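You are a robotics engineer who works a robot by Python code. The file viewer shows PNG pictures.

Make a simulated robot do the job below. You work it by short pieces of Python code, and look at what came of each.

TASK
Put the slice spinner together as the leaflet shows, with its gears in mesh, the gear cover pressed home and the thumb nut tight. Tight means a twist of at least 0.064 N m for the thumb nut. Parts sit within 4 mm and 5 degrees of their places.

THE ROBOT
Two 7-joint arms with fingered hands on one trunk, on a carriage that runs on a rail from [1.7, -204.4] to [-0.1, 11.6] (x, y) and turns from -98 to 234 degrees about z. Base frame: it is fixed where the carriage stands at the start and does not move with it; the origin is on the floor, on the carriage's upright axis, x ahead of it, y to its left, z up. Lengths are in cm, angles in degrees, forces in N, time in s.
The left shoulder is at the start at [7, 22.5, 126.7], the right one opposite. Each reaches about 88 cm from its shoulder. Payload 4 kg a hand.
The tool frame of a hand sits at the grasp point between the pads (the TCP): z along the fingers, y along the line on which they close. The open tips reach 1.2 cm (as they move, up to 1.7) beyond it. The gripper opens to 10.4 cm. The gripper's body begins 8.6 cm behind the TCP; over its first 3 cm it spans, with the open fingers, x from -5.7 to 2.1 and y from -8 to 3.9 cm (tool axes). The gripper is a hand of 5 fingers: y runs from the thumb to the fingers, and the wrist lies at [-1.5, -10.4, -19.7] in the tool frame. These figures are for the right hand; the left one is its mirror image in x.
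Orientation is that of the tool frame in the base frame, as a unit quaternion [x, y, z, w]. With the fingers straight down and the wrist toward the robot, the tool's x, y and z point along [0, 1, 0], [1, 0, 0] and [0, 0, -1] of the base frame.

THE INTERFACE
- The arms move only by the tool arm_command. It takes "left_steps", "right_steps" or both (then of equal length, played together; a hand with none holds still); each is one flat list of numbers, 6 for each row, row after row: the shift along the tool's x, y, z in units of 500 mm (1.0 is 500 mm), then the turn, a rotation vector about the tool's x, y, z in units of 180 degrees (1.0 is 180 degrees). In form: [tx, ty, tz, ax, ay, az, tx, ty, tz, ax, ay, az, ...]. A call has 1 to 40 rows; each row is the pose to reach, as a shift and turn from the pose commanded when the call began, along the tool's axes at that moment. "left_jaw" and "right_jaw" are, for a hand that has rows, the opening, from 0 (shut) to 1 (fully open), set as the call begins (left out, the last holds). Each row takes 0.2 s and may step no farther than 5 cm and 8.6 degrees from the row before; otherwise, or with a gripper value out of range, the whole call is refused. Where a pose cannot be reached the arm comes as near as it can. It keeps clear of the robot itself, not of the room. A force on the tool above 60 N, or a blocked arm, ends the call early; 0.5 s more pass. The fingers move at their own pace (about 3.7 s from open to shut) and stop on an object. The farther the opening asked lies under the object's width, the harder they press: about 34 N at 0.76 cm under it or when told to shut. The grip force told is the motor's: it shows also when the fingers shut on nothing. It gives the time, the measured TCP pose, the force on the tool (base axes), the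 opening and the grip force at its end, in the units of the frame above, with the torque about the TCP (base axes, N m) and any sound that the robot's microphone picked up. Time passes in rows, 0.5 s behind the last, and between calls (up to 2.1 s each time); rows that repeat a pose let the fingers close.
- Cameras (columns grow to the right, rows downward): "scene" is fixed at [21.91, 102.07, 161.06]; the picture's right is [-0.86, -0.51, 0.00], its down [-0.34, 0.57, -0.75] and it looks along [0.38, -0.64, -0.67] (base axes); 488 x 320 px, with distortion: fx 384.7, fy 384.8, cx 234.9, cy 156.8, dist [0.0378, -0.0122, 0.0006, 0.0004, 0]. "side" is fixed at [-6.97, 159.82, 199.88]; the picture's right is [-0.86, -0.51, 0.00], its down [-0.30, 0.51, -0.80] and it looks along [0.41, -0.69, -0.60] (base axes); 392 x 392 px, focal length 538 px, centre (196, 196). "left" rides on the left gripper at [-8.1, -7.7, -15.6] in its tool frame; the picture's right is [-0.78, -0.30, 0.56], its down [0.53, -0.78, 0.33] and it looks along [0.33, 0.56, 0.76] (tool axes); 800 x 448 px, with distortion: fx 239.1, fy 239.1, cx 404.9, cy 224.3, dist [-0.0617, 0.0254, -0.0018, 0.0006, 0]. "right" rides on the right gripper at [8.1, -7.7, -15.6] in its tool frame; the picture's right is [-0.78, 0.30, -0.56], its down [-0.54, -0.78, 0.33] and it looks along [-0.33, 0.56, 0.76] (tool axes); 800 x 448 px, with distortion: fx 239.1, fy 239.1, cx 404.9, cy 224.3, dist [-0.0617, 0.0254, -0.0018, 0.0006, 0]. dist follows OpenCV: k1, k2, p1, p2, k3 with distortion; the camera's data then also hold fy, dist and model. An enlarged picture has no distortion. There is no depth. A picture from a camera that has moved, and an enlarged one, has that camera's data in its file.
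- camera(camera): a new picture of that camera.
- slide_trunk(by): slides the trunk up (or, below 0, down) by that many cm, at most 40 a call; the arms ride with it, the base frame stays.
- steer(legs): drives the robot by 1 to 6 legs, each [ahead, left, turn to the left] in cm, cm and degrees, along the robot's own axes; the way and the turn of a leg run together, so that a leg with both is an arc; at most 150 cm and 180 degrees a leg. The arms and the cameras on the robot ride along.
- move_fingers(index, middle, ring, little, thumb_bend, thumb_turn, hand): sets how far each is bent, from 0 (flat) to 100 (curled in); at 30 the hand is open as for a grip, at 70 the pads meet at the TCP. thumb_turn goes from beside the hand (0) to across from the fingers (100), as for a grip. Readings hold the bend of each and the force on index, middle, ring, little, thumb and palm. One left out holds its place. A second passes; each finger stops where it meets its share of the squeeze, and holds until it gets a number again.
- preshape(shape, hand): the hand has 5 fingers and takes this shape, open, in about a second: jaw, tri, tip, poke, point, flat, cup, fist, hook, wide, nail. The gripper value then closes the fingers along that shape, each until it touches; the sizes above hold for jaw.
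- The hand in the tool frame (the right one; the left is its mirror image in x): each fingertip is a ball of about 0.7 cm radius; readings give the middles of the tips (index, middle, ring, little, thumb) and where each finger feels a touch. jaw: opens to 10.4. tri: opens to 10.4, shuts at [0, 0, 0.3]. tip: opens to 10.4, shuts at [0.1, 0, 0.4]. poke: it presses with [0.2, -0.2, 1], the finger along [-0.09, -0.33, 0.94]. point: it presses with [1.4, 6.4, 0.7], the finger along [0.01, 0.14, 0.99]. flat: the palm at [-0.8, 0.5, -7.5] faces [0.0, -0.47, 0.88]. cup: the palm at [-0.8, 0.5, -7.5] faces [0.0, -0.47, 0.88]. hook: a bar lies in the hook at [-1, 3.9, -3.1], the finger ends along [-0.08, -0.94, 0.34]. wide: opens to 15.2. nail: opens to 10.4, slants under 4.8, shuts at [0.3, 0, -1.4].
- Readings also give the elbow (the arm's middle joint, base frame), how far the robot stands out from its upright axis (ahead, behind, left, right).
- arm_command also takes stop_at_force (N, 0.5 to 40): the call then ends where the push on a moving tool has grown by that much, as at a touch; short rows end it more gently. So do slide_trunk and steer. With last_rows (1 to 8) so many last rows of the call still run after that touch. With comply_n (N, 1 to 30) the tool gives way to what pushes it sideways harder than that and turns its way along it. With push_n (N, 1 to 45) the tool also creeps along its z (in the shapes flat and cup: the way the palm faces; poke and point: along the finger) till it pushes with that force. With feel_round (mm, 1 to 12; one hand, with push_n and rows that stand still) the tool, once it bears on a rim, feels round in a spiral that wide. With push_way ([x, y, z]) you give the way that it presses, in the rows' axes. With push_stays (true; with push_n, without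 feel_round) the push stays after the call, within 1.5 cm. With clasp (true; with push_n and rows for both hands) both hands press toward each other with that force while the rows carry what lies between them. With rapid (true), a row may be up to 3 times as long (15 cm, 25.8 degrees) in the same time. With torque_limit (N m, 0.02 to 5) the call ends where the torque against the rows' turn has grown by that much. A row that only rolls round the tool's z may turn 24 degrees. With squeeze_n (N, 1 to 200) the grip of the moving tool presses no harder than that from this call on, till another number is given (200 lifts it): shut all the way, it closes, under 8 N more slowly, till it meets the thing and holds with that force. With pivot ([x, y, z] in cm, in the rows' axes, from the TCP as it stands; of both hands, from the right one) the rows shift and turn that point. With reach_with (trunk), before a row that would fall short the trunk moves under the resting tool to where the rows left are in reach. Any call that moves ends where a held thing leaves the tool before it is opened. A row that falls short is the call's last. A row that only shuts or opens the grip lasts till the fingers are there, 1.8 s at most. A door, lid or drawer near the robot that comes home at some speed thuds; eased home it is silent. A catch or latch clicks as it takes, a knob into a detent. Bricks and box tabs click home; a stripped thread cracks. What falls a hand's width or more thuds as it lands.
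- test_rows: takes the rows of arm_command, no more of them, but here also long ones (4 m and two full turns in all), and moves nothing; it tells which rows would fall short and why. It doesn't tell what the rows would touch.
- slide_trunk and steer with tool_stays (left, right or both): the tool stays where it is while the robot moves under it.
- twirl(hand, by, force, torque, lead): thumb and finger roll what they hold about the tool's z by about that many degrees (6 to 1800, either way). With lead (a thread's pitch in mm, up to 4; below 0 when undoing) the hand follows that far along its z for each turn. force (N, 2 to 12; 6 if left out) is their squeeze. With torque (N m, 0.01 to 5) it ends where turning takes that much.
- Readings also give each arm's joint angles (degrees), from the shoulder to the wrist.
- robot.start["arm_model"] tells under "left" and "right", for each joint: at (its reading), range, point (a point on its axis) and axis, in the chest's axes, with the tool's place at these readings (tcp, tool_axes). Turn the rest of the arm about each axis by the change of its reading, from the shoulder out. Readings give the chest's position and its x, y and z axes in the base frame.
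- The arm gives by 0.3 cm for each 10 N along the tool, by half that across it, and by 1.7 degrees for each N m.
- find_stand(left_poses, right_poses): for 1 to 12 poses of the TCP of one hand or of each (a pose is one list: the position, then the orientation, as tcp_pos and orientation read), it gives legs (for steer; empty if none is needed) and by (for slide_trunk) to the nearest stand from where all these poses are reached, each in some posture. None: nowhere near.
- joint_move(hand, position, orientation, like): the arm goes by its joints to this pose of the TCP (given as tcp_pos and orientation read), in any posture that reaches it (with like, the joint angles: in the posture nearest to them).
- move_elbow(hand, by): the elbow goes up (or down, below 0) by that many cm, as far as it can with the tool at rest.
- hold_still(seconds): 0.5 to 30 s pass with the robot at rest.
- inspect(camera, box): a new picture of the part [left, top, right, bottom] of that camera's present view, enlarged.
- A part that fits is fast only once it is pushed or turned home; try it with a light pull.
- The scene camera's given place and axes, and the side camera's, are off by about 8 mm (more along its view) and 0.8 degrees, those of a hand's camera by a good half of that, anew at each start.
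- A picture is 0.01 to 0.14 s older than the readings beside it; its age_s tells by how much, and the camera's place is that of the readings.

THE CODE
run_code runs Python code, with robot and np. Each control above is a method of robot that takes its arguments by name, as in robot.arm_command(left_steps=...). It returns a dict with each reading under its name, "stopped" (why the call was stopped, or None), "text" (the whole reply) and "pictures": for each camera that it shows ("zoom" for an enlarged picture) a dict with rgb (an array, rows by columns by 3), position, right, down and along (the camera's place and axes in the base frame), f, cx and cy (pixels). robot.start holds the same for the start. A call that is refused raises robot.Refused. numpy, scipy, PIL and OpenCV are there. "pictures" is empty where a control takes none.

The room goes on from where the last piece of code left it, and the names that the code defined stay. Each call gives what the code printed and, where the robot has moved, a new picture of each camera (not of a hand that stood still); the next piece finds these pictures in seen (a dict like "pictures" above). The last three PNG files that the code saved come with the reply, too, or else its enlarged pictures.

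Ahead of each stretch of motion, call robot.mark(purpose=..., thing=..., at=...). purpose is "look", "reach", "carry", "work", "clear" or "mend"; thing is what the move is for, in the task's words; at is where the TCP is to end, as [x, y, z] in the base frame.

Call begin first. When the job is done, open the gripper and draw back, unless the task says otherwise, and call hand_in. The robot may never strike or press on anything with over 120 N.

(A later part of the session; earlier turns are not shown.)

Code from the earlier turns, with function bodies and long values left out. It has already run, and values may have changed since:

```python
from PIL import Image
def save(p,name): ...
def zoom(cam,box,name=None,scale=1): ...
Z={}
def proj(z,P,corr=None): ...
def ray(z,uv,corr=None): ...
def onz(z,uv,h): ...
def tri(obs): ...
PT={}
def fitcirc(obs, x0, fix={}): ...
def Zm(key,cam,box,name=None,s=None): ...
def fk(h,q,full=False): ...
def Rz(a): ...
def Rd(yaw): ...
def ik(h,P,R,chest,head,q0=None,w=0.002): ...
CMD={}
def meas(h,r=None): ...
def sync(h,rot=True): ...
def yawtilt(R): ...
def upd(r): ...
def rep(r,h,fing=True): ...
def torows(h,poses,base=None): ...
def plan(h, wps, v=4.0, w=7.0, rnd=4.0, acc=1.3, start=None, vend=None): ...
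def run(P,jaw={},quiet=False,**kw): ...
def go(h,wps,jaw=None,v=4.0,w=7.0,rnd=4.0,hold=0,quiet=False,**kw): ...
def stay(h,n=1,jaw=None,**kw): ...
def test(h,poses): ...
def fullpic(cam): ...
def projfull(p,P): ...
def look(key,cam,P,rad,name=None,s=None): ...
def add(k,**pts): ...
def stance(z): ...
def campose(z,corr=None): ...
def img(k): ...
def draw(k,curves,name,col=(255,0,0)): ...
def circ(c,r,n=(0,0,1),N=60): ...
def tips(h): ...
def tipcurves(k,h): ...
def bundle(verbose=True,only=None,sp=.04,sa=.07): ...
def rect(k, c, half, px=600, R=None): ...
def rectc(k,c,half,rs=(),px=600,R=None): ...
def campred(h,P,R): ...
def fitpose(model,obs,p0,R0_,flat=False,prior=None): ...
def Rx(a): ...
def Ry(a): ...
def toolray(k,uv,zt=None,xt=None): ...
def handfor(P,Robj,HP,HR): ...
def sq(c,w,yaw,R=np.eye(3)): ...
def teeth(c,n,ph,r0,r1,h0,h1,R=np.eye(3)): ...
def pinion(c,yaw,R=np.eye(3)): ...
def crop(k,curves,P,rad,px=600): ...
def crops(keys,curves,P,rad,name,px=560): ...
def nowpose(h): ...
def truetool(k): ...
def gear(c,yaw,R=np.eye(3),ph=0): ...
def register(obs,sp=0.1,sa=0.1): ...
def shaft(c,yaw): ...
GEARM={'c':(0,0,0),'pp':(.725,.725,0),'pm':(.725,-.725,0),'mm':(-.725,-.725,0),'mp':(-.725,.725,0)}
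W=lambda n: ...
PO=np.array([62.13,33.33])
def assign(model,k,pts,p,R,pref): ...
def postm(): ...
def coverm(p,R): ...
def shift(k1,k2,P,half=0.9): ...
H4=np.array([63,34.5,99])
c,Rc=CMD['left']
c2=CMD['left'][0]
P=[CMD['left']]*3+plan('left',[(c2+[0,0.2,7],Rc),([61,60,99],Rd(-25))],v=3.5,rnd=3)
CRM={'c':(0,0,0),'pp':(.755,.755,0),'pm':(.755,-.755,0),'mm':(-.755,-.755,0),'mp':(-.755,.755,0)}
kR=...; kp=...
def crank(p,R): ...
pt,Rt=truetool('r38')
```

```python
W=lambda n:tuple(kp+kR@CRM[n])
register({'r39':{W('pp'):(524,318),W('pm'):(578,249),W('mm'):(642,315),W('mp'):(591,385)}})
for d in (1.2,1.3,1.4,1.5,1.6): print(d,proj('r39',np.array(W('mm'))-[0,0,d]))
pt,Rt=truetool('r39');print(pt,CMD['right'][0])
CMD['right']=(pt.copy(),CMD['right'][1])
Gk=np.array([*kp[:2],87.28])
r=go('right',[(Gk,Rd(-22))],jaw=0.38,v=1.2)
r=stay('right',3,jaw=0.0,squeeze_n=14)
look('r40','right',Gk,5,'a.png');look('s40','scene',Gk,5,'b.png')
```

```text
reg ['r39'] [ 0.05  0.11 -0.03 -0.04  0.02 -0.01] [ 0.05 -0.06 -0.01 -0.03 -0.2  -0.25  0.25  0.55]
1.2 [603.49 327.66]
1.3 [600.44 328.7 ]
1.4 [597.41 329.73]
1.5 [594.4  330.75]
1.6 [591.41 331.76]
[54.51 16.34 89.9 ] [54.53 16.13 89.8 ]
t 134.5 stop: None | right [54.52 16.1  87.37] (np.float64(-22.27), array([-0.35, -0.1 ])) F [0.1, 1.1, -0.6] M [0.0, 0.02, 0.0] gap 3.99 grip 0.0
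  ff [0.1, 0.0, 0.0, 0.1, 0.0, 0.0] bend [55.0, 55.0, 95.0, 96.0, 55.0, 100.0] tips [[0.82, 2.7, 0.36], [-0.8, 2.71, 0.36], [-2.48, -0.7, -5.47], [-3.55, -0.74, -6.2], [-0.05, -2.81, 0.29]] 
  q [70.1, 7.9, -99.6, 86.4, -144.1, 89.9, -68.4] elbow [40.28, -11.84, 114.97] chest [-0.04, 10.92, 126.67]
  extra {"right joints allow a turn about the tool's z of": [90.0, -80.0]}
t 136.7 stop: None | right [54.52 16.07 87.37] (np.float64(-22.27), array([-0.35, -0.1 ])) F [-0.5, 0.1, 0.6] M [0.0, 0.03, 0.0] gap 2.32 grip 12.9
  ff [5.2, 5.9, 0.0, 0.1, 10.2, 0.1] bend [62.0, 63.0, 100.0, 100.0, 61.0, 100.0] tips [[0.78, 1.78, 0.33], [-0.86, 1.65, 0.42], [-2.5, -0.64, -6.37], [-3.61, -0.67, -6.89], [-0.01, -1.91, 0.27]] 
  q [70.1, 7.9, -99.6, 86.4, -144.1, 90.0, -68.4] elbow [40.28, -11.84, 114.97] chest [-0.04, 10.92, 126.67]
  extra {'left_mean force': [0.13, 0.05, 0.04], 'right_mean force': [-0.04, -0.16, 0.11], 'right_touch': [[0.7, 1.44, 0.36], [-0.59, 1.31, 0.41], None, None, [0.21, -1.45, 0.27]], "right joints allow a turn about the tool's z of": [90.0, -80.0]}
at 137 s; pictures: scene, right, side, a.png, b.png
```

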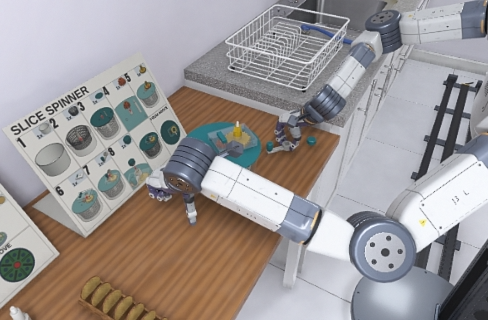

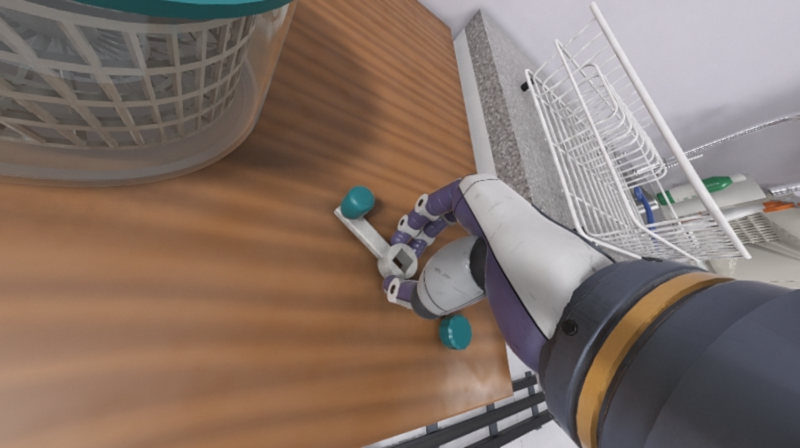

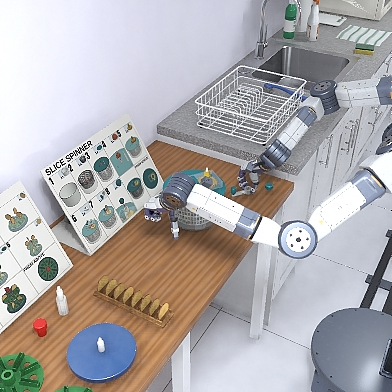

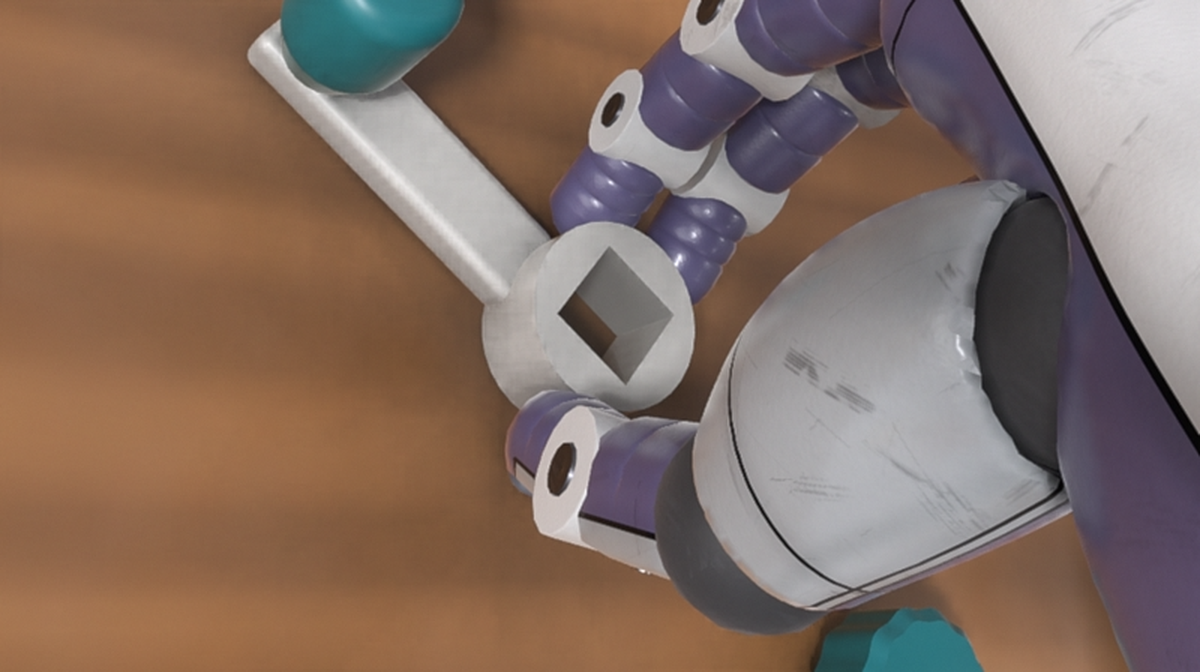

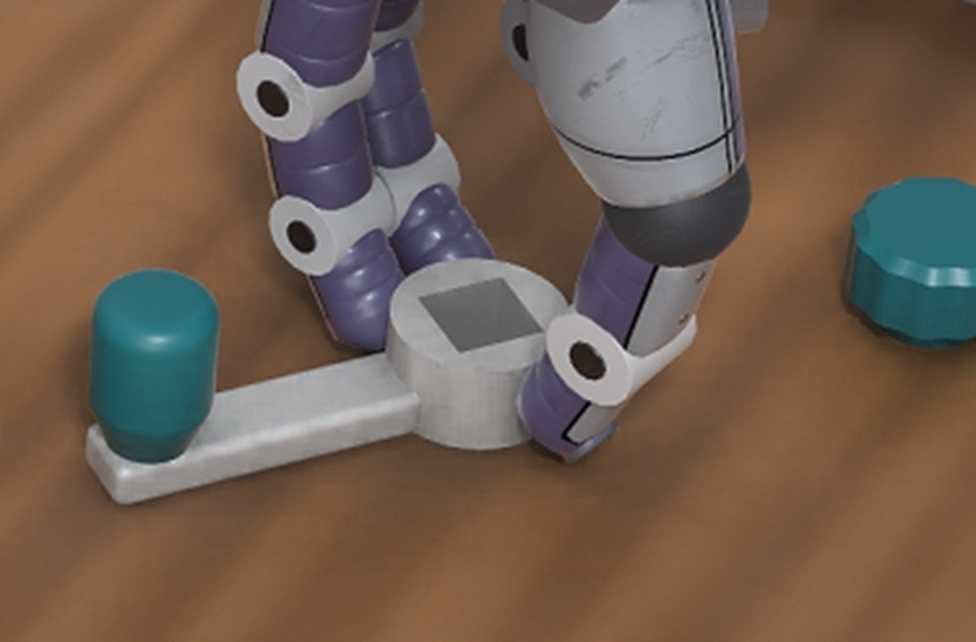

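```python
kp,kR=fitpose(CRM,{'s40':{'pp':(459,353),'pm':(418,297),'mm':(502,277),'mp':(544,331)}},kp,kR,flat=True)
p,R=CMD['right'];HP,HR=R.T@(kp-p),R.T@kR
PO=np.array([62.16,33.28])
T1=handfor([*PO,107.3],Rz(107.5),HP,HR);T2=handfor([*PO,104.45],Rz(107.5),HP,HR)
robot.mark(purpose='carry',thing='crank',at=list(handfor([*PO,102.3],Rz(107.5),HP,HR)[0]))
r=go('right',[([55.3,17.5,103],Rd(-5)),T1,T2],v=3.2,rnd=4)
H5=np.array([*PO,102.5])
look('r41','right',H5,3.2,'a.png');look('s41','scene',H5+[-.5,1.5,0],3.6,'b.png');look('r41w','right',H5+[0,0,-2],7.5,'c.png');look('d41','side',H5+[-.5,1.5,0],4)
```

```text
pos [54.66 16.18 87.46] yaw 50.98 normal lean [0. 0.] res [ 0.2  0.  -0.6 -0.2  0.  -0.8  0.4  1. ]
t 139.9 stop: None | right [ 62.28  33.1  104.28] (np.float64(34.31), array([ 0.05, -0.15])) F [0.3, 0.8, -0.3] M [-0.03, 0.01, -0.01] gap 2.18 grip 14.1
  ff [6.4, 6.6, 0.0, 0.1, 12.0, 0.0] bend [61.0, 63.0, 100.0, 100.0, 61.0, 100.0] tips [[0.78, 1.78, 0.33], [-0.86, 1.65, 0.42], [-2.54, -0.39, -6.53], [-3.75, -0.58, -7.12], [-0.01, -1.91, 0.27]] 
  q [85.1, -7.1, -87.3, 58.9, -118.8, 60.7, -139.6] elbow [40.9, -3.04, 124.09] chest [-0.18, 11.08, 126.8]
  extra {'right_touch': [[0.69, 1.4, 0.39], [-0.66, 1.28, 0.4], None, None, [0.06, -1.45, 0.33]], "right joints allow a turn about the tool's z of": [40.0, -20.0]}
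at 140 s; pictures: scene, right, side, a.png, b.png, c.png
```

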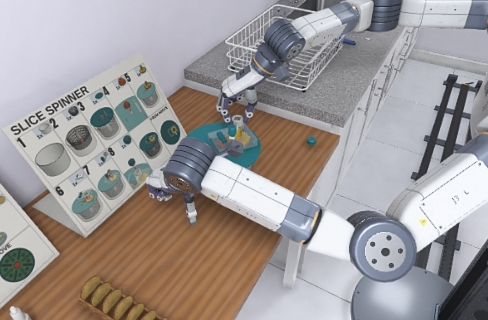

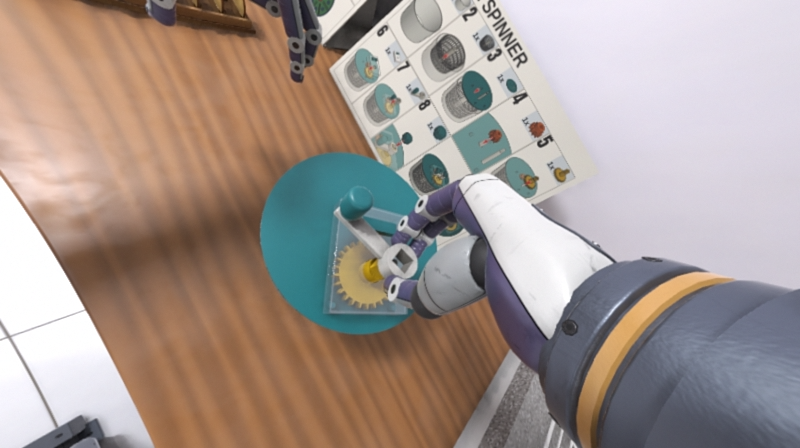

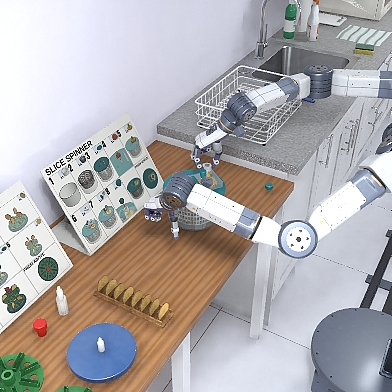

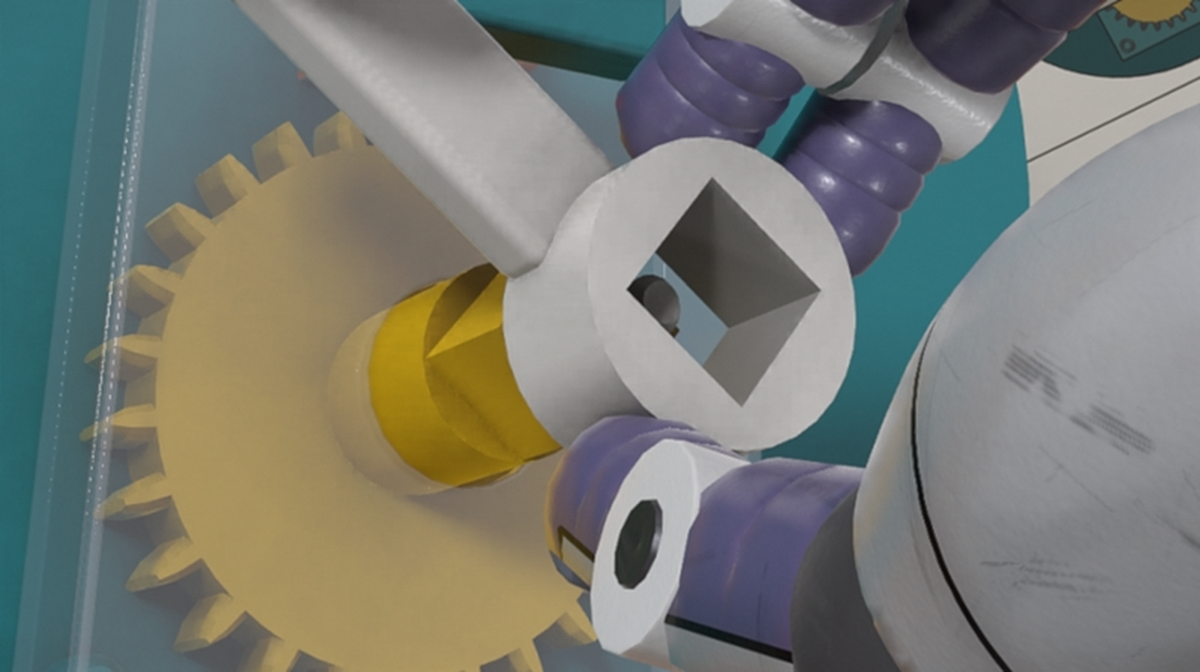

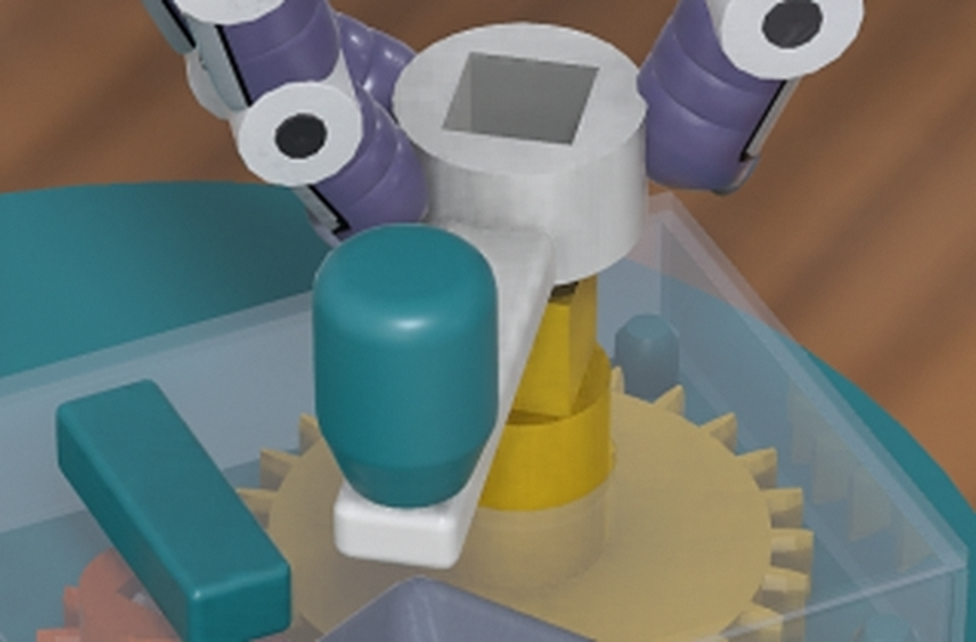

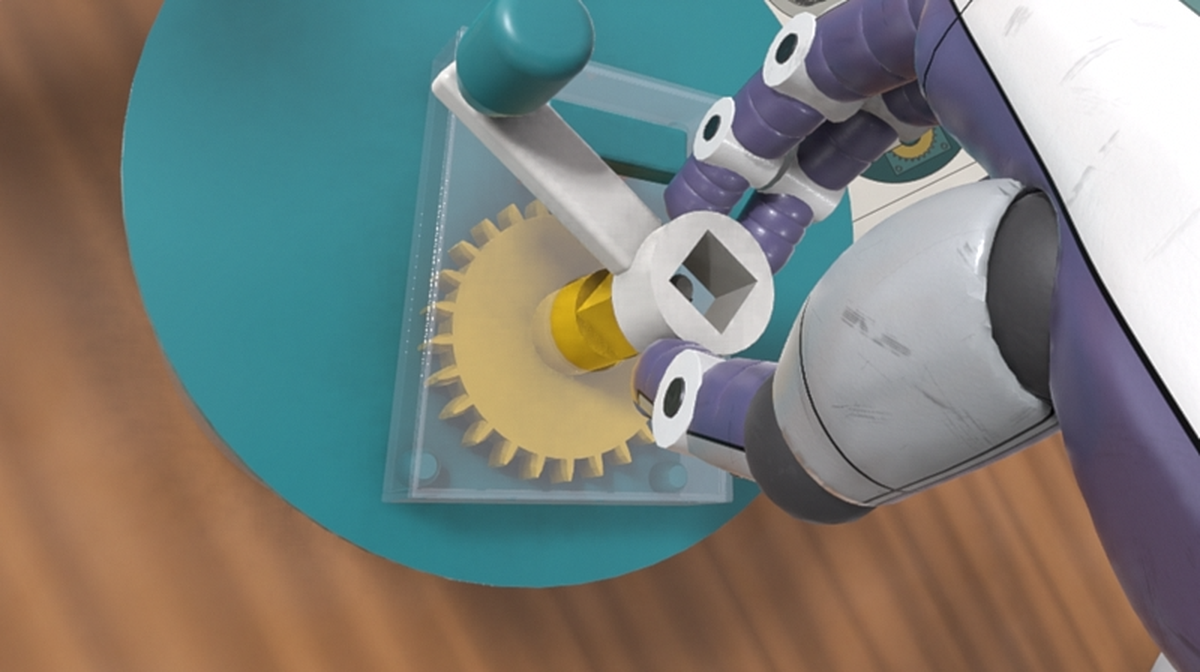

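```python
gp0=np.array([62.16,33.28,102.3]);Wg=lambda n:tuple(gp0+Rz(17.45)@GEARM[n])
register({'r41':{'Mpt':(661,298),Wg('mpL'):(427,358),Wg('mmL'):(522,463)},'r41w':{'Ma':(676,477),'Mb':(427,465),'Mca':(733,503),'Mcb':(408,499)}})
W=lambda n:tuple(kp+kR@CRM[n])
register({'r40':{W('pp'):(557,313),W('pm'):(610,246),W('mm'):(674,314),W('mp'):(626,384)}})
CRM['mmL']=(-.755,-.755,-1.6);CRM['end']=tuple(kR.T@(onz('r40',(247,57),kp[2]-1.5)-kp));CRM['root']=tuple(kR.T@(onz('r40',(487,306),kp[2]-1.5)-kp));print(CRM)
CRM['eb']=(6.55,0,-1.58)
ob={'r41':{'pp':(626,290),'pm':(713,176),'mm':(822,290),'mp':(742,407),'mmL':(728,327),'root':(510,278)},'r41w':{'end':(431,88)},'s41':{'pp':(574,143),'pm':(442,128),'mm':(471,53),'mp':(599,67),'eb':(397,563)}}
kp2,kR2=fitpose(CRM,ob,[*PO,104.45],Rz(107.5));print('bottom',kp2-1.6*kR2[:,2])
crops(['r41','s41','d41'],crank(kp2,kR2)+gear(gp0,17.45)+[circ(PT['Mpt'],.2)],H5+[-.3,.8,0],3.4,'a.png',px=640)
```

```text
reg ['r41', 'r41w'] [ 0.03  0.06  0.13  0.05 -0.04  0.07] [ 0.58  1.98 -0.43  1.33  0.91 -2.03  0.13  0.18 -4.93 -0.3  -0.53 -0.89  3.45 -0.91]
reg ['r40'] [-0.13 -0.03 -0.02  0.01 -0.04  0.02] [ 0.24 -0.14  0.1  -0.62  0.08  0.29 -0.67  0.4 ]
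{'c': (0, 0, 0), 'pp': (0.755, 0.755, 0), 'pm': (0.755, -0.755, 0), 'mm': (-0.755, -0.755, 0), 'mp': (-0.755, 0.755, 0), 'mmL': (-0.755, -0.755, -1.6), 'end': (np.float64(6.53675387904328), np.float64(0.7095474807298833), np.float64(-1.4999999999999998)), 'root': (np.float64(1.2907669584529133), np.float64(0.6915725399122272), np.float64(-1.4999999999999998))}
pos [ 62.24  33.15 104.46] yaw 108.09 normal lean [0.16 0.69] res [ 0.2 -0.5  0.1 -0.5  0.1  0.1 -0.2  1.4  0.4 -0.4 -1.9  3.  -4.4 -0.6 -1.9  1.  -0.6 -0.3 -1.1 -2.   0.2 -0.1 -1.5 -1.4]
bottom [ 62.24  33.13 102.86]
at 140 s; pictures: a.png
```

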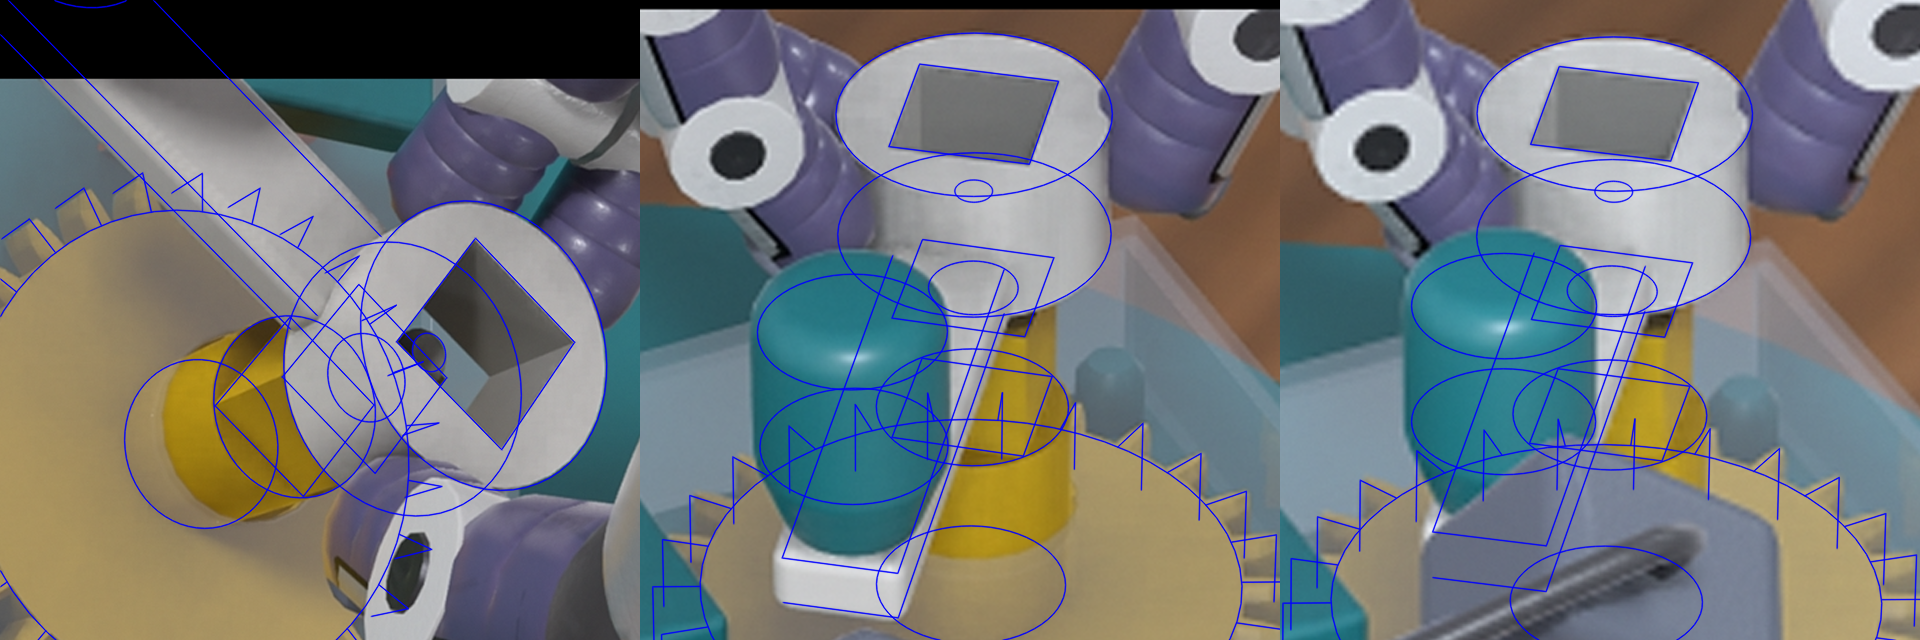

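```python
p,R=CMD['right'];HP,HR=R.T@(kp2-p),R.T@kR2
zs=[104.35,104.22,104.1,103.97,103.84,103.7,103.55,103.4,103.2,103.0,102.8,102.6,102.4,102.25,102.1]
P=[handfor([62.155,33.275,z],Rz(107.5),HP,HR) for z in zs]
r=run({'right':P},stop_at_force=3)
look('r42','right',H5,3.2,'a.png');look('s42','scene',H5+[-.5,1.5,0],3.6,'b.png');look('r42w','right',H5+[0,0,-2],7.5,'c.png')
```

```text
t 143.8 stop: stopped in row 15 (right hand): the force on the tool changed by as much as was asked; the commanded pose now lies on the row's line, as far along as the tool got | right [ 62.22  33.24 102.19] (np.float64(33.95), array([0.27, 0.51])) F [0.2, 0.1, 1.5] M [-0.03, 0.02, -0.02] gap 2.12 grip 14.2
  ff [6.2, 6.9, 0.1, 0.0, 11.5, 0.1] bend [62.0, 63.0, 100.0, 100.0, 62.0, 100.0] tips [[0.78, 1.78, 0.33], [-0.86, 1.65, 0.42], [-2.54, -0.39, -6.53], [-3.75, -0.58, -7.12], [-0.08, -1.86, 0.33]] 
  q [83.2, -7.1, -88.7, 59.0, -120.8, 58.5, -137.5] elbow [40.73, -3.43, 123.14] chest [-0.2, 11.11, 126.8]
  extra {'right_touch': [[0.69, 1.29, 0.49], [-0.64, 1.29, 0.33], None, None, [0.12, -1.35, 0.24]], "right joints allow a turn about the tool's z of": [40.0, -20.0], 'stopped in row 15 (right hand)': "the force on the tool changed by as much as was asked; the commanded pose now lies on the row's line, as far along as the tool got"}
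at 144 s; pictures: scene, right, side, a.png, b.png, c.png
```

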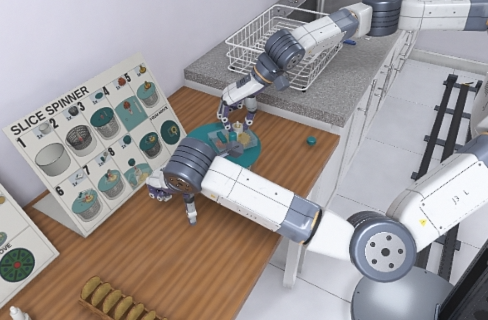

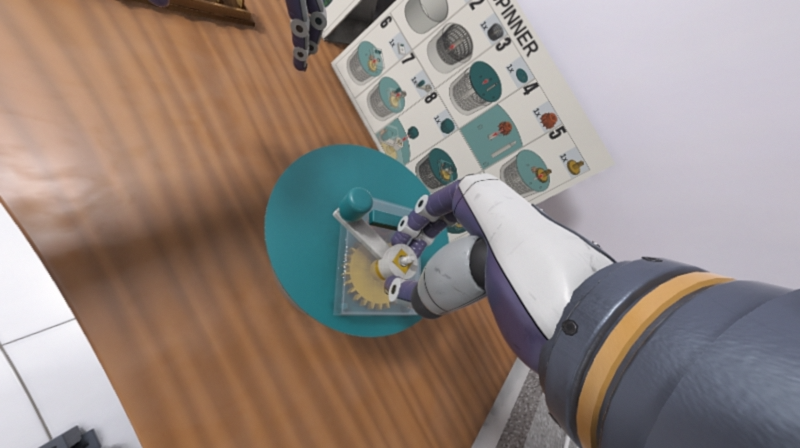

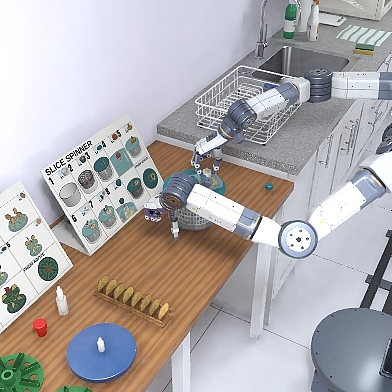

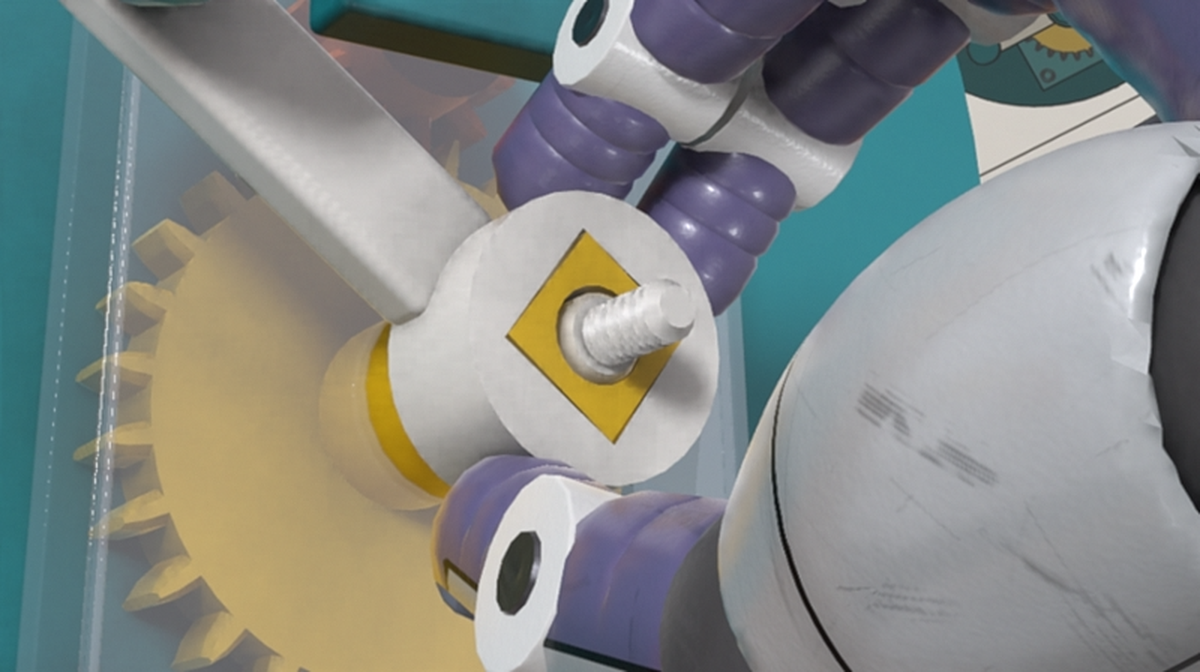

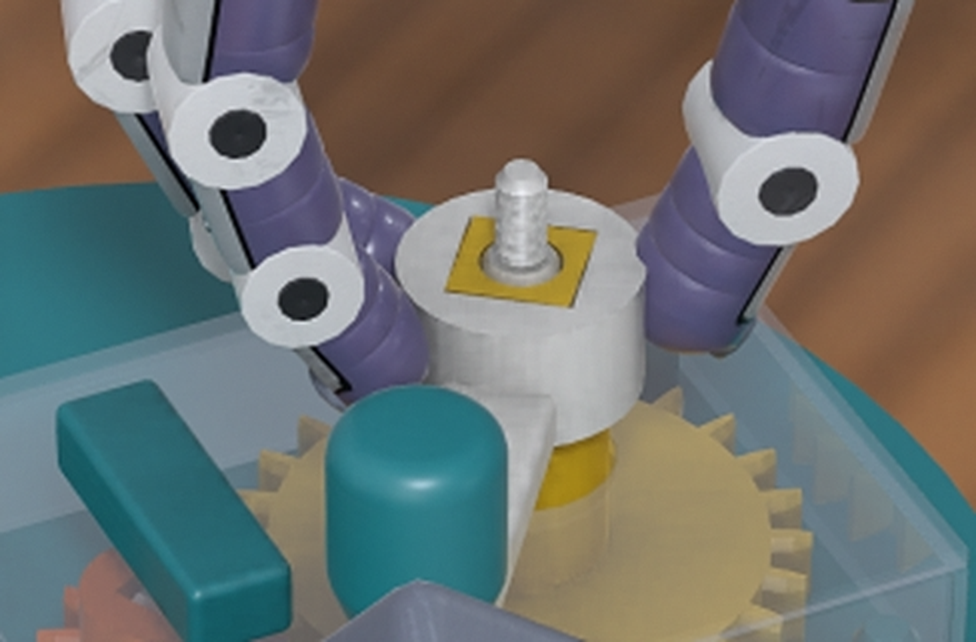

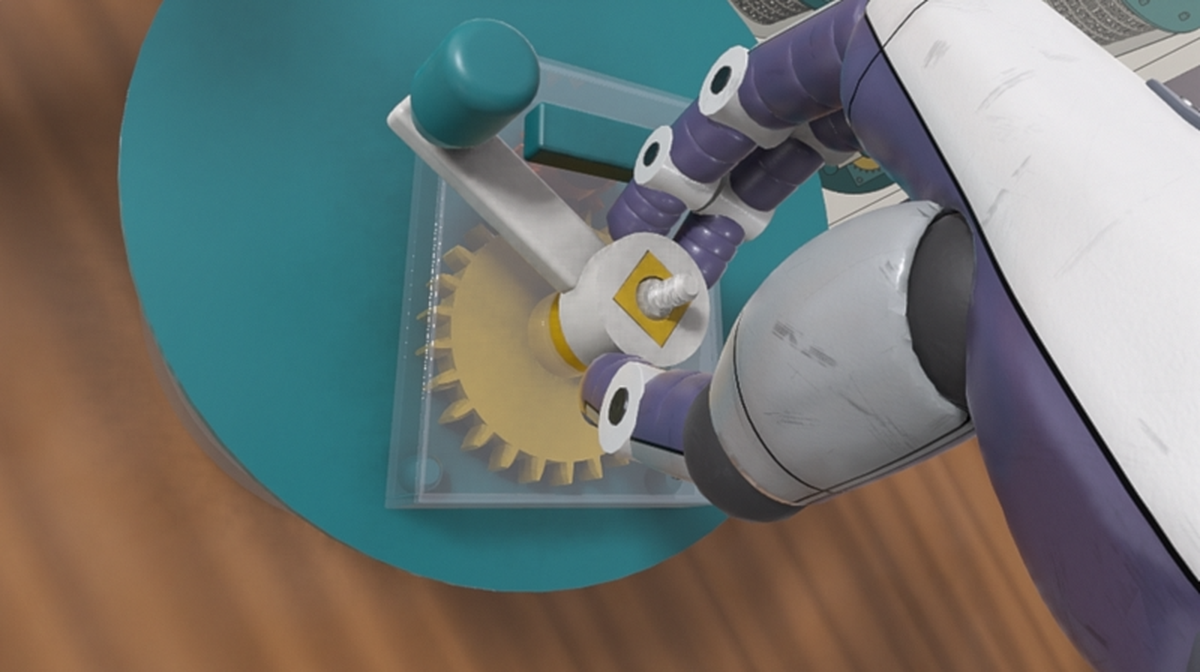

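```python
register({'r42':{'Mpt':(677,308)},'r42w':{'Mb':(428,472),'Mcb':(410,505)}})
pt,Rt=truetool('r42');print(pt,CMD['right'][0])
CMD['right']=(pt.copy(),CMD['right'][1]);c,Rc=CMD['right']
robot.mark(purpose='clear',thing='crank',at=list(c+[-1.5,-3,4.5]))
P=[CMD['right']]*3+plan('right',[(c+[0,0,3.8],Rc),(c+[-1.5,-3,4.5],Rd(32))],v=3,rnd=1.2)
r=run({'right':P},{'right':0.45})
robot.mark(purpose='reach',thing='thumb nut',at=[49.07,10.55,87.45])
r=upd(robot.preshape(shape='tip',hand='right'));rep(r,'right')
nc=PT['nut_top'].copy()
look('s43n','scene',nc-[0,0,.8],2.5);look('d43n','side',nc-[0,0,.8],3)
Image.fromarray(np.hstack([rectc(k,nc,2,(1.2,1.42)) for k in ('r_crank','s43n','l_crank')])).save('a.png')
def nutm(p,R=np.eye(3)):
    e=R[:,2];return [circ(p,1.22,e),circ(p-.2*e,1.42,e),circ(p-1.3*e,1.42,e),circ(p-1.9*e,.8,e)]
crops(['r_crank','s43n','d43n'],nutm(nc),nc-[0,0,.8],2.2,'b.png',px=600)
look('s43','scene',H5+[-.5,1.5,0],3.6,'c.png');look('r43','right',H5,3.5)
```

```text
reg ['r42', 'r42w'] [-0.04 -0.01  0.25  0.04 -0.06 -0.02] [-0.99  0.35 -4.93 -0.58  5.97 -0.01]
[ 62.15  33.13 101.86] [ 62.22  33.24 102.19]
t 146.8 stop: None | right [ 60.57  30.13 106.67] (np.float64(32.0), array([ 0.1 , -0.06])) F [1.0, 0.4, 1.3] M [-0.02, 0.0, -0.01] gap 4.66 grip 0.0
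  ff [0.0, 0.1, 0.1, 0.0, 0.0, 0.0] bend [52.0, 51.0, 95.0, 96.0, 52.0, 100.0] tips [[0.85, 3.15, 0.42], [-0.93, 3.1, 0.42], [-2.47, -0.69, -5.47], [-3.68, -0.69, -6.23], [0.02, -3.16, 0.33]] 
  q [87.6, -0.9, -87.5, 70.2, -119.6, 64.9, -132.5] elbow [41.88, -6.69, 125.39] chest [-0.19, 11.12, 126.8]
  extra {"right joints allow a turn about the tool's z of": [60.0, -20.0]}
t 147.7 stop: None | right [ 60.56  30.28 106.58] (np.float64(32.1), array([ 0.1 , -0.06])) F [0.6, -0.1, -0.5] M [0.0, -0.03, 0.01] gap 9.81 grip 0.0
  ff [0.0, 0.0, 0.0, 0.0, 0.0, 0.1] bend [31.0, 91.0, 95.0, 96.0, 33.0, 97.0] tips [[0.2, 5.6, 0.24], [-0.99, -0.38, -4.42], [-2.47, -0.69, -5.47], [-3.68, -0.69, -6.23], [0.03, -5.8, 0.19]] 
  q [87.6, -0.9, -87.5, 70.3, -119.6, 64.9, -132.4] elbow [41.88, -6.69, 125.39] chest [-0.19, 11.11, 126.8]
at 148 s; pictures: scene, right, side, a.png, b.png, c.png
```

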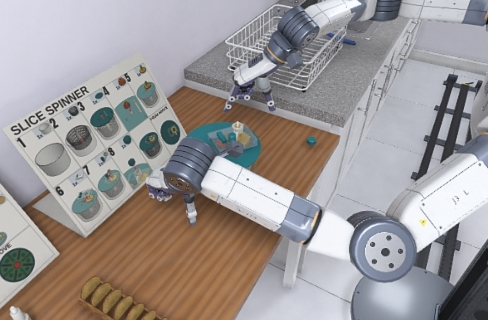

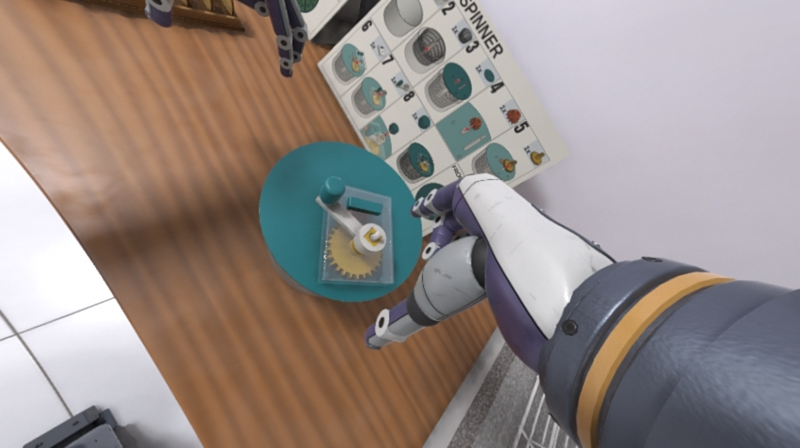

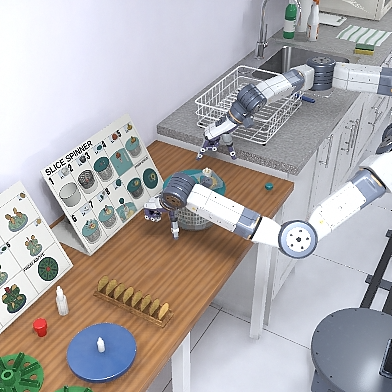

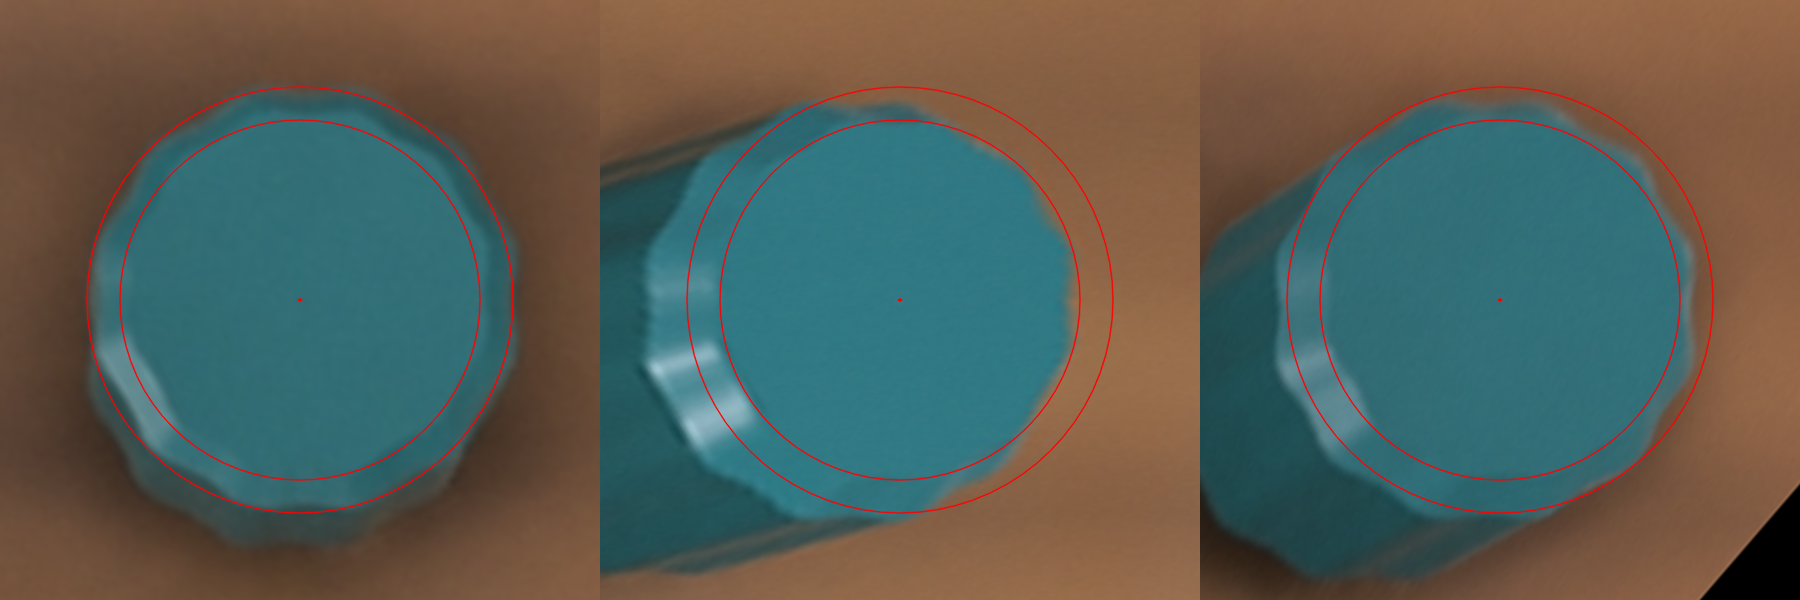

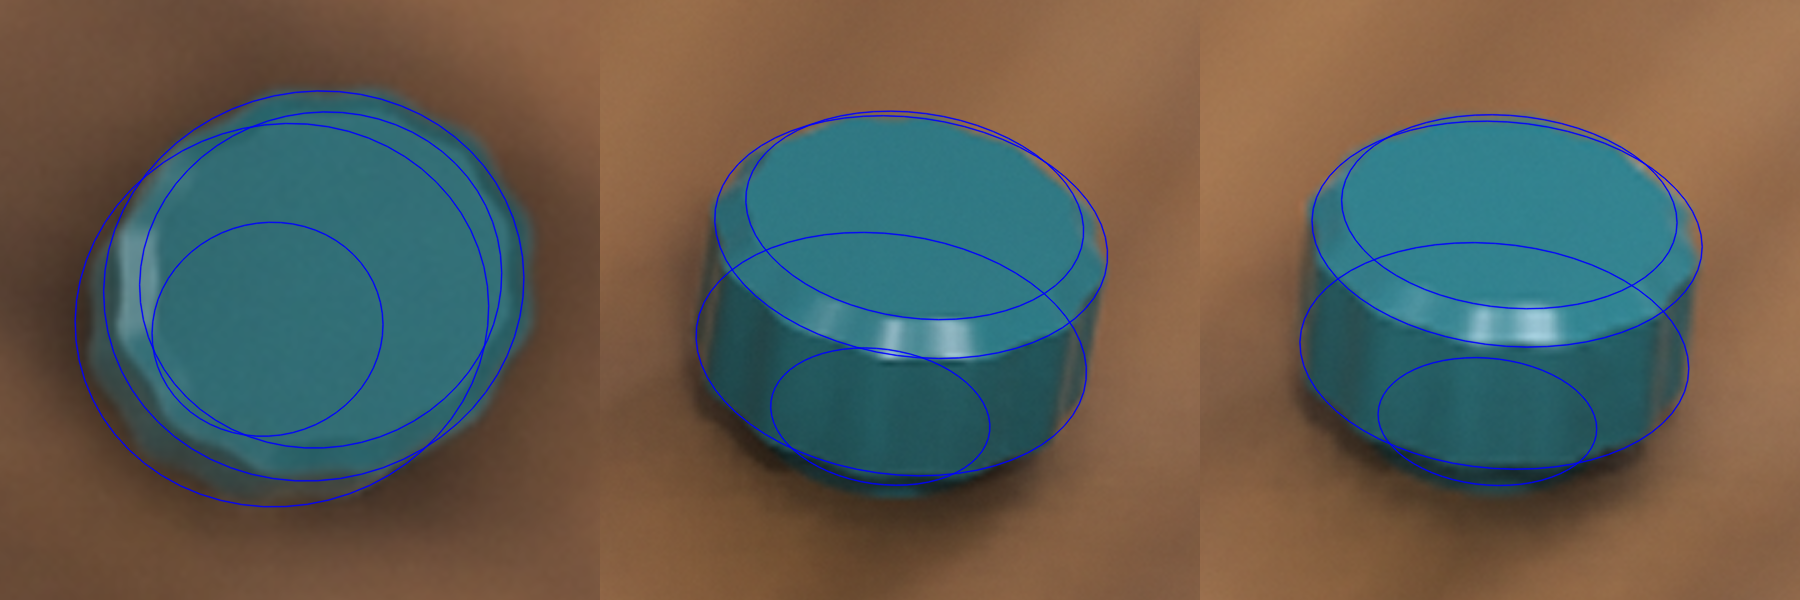

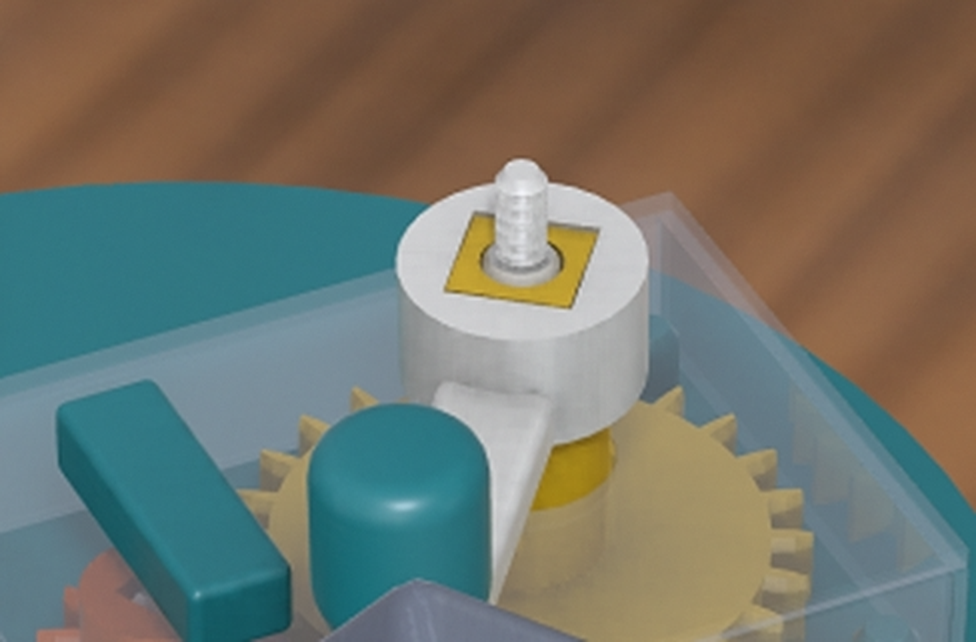

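```python
nc=np.array([49.1,10.54,87.77])
CMD['right']=((CMD['right'][0]+2*meas('right')[0])/3,Rd(32))
r=go('right',[([49.5,11.3,100],Rd(30)),([*nc[:2],90],Rd(30))],jaw=0.4,v=3.5,rnd=5)
look('r44','right',nc,4,'a.png');look('s44','scene',nc+[0,0,1],4.5,'b.png')
```

```text
t 150.8 stop: None | right [49.07 10.48 90.15] (np.float64(30.15), array([-0.11, -0.2 ])) F [-0.2, -0.1, 0.3] M [0.01, 0.02, -0.01] gap 4.03 grip 0.1
  ff [0.1, 0.1, 0.1, 0.0, 0.1, 0.0] bend [53.0, 93.0, 95.0, 96.0, 54.0, 100.0] tips [[0.01, 2.81, 0.41], [-0.92, -0.45, -4.75], [-2.47, -0.69, -5.47], [-3.68, -0.69, -6.23], [-0.02, -2.96, 0.27]] 
  q [70.5, 34.0, -98.5, 112.9, -147.2, 60.7, -112.7] elbow [36.59, -27.05, 116.82] chest [-0.19, 11.11, 126.75]
  extra {"right joints allow a turn about the tool's z of": [320.0, -40.0]}
at 151 s; pictures: scene, right, side, a.png, b.png
```

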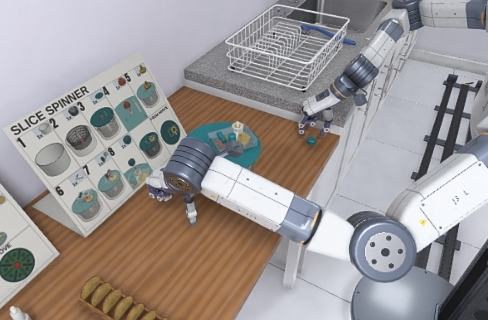

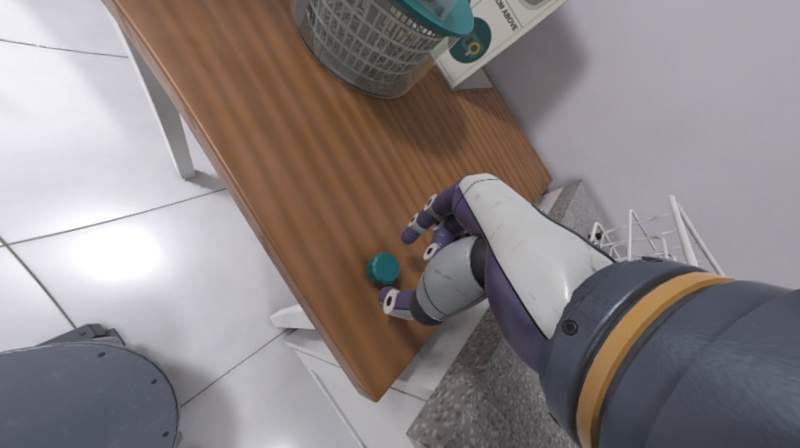

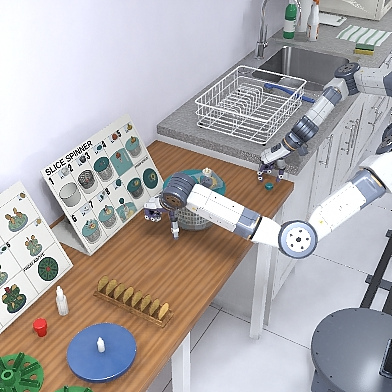

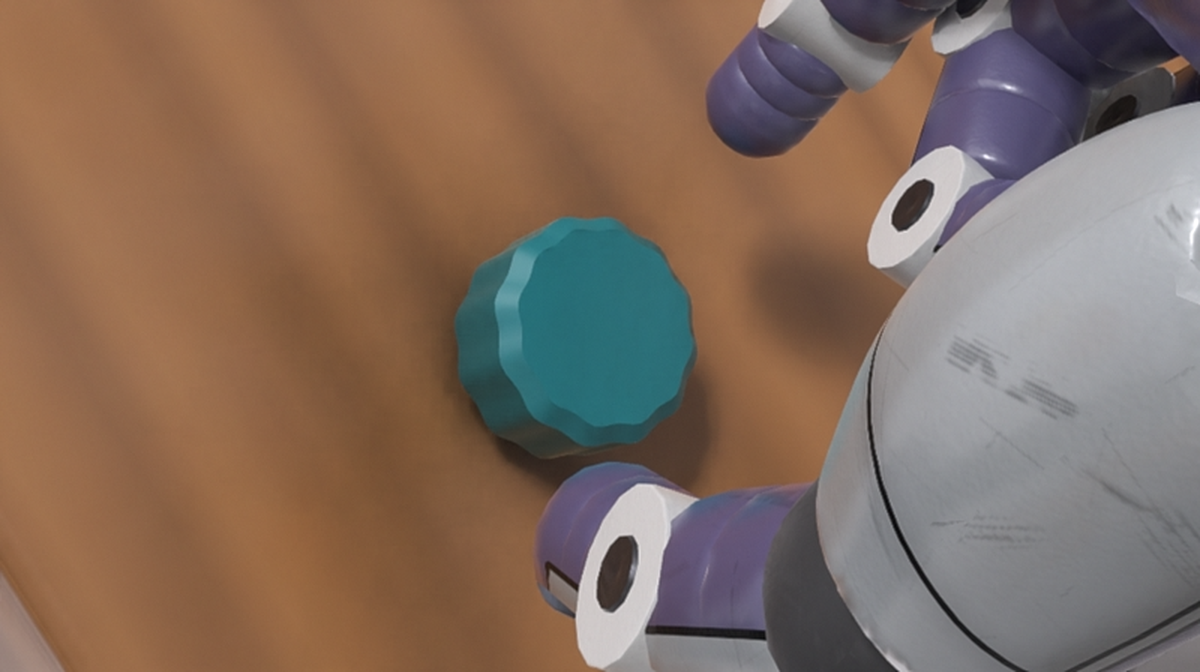

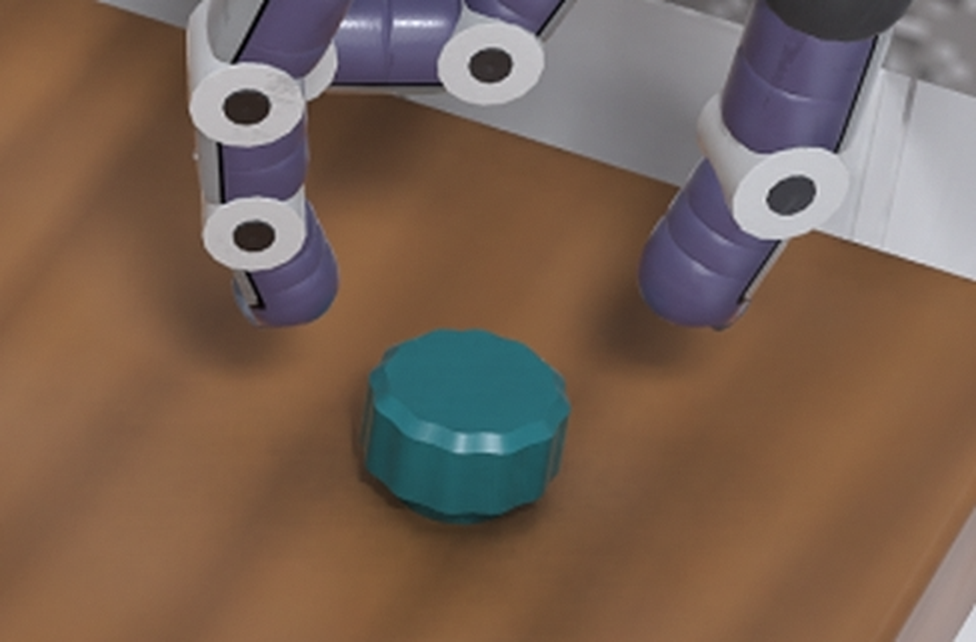

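```python
look('r45','right',nc,6,'a.png');look('s45','scene',nc+[0,0,1.5],7,'b.png')
crops(['r45','s45'],nutm(nc),nc+[0,0,1],4.5,'c.png')
print(tips('right'),meas('right'))
print(Z['r45']['s'],Z['r45']['f'],Z['r45']['rgb'].shape)
```

```text
[[51.49 11.9  89.73]
 [49.15  9.47 94.9 ]
 [49.73  8.02 95.63]
 [50.33  6.97 96.39]
 [46.52  8.97 89.89]] (array([49.07, 10.48, 90.15]), array([[-0.5 ,  0.86, -0.  ],
       [ 0.86,  0.5 , -0.  ],
       [-0.  , -0.  , -1.  ]]))
1.5 771.8 (448, 800, 3)
at 151 s; pictures: a.png, b.png, c.png
```

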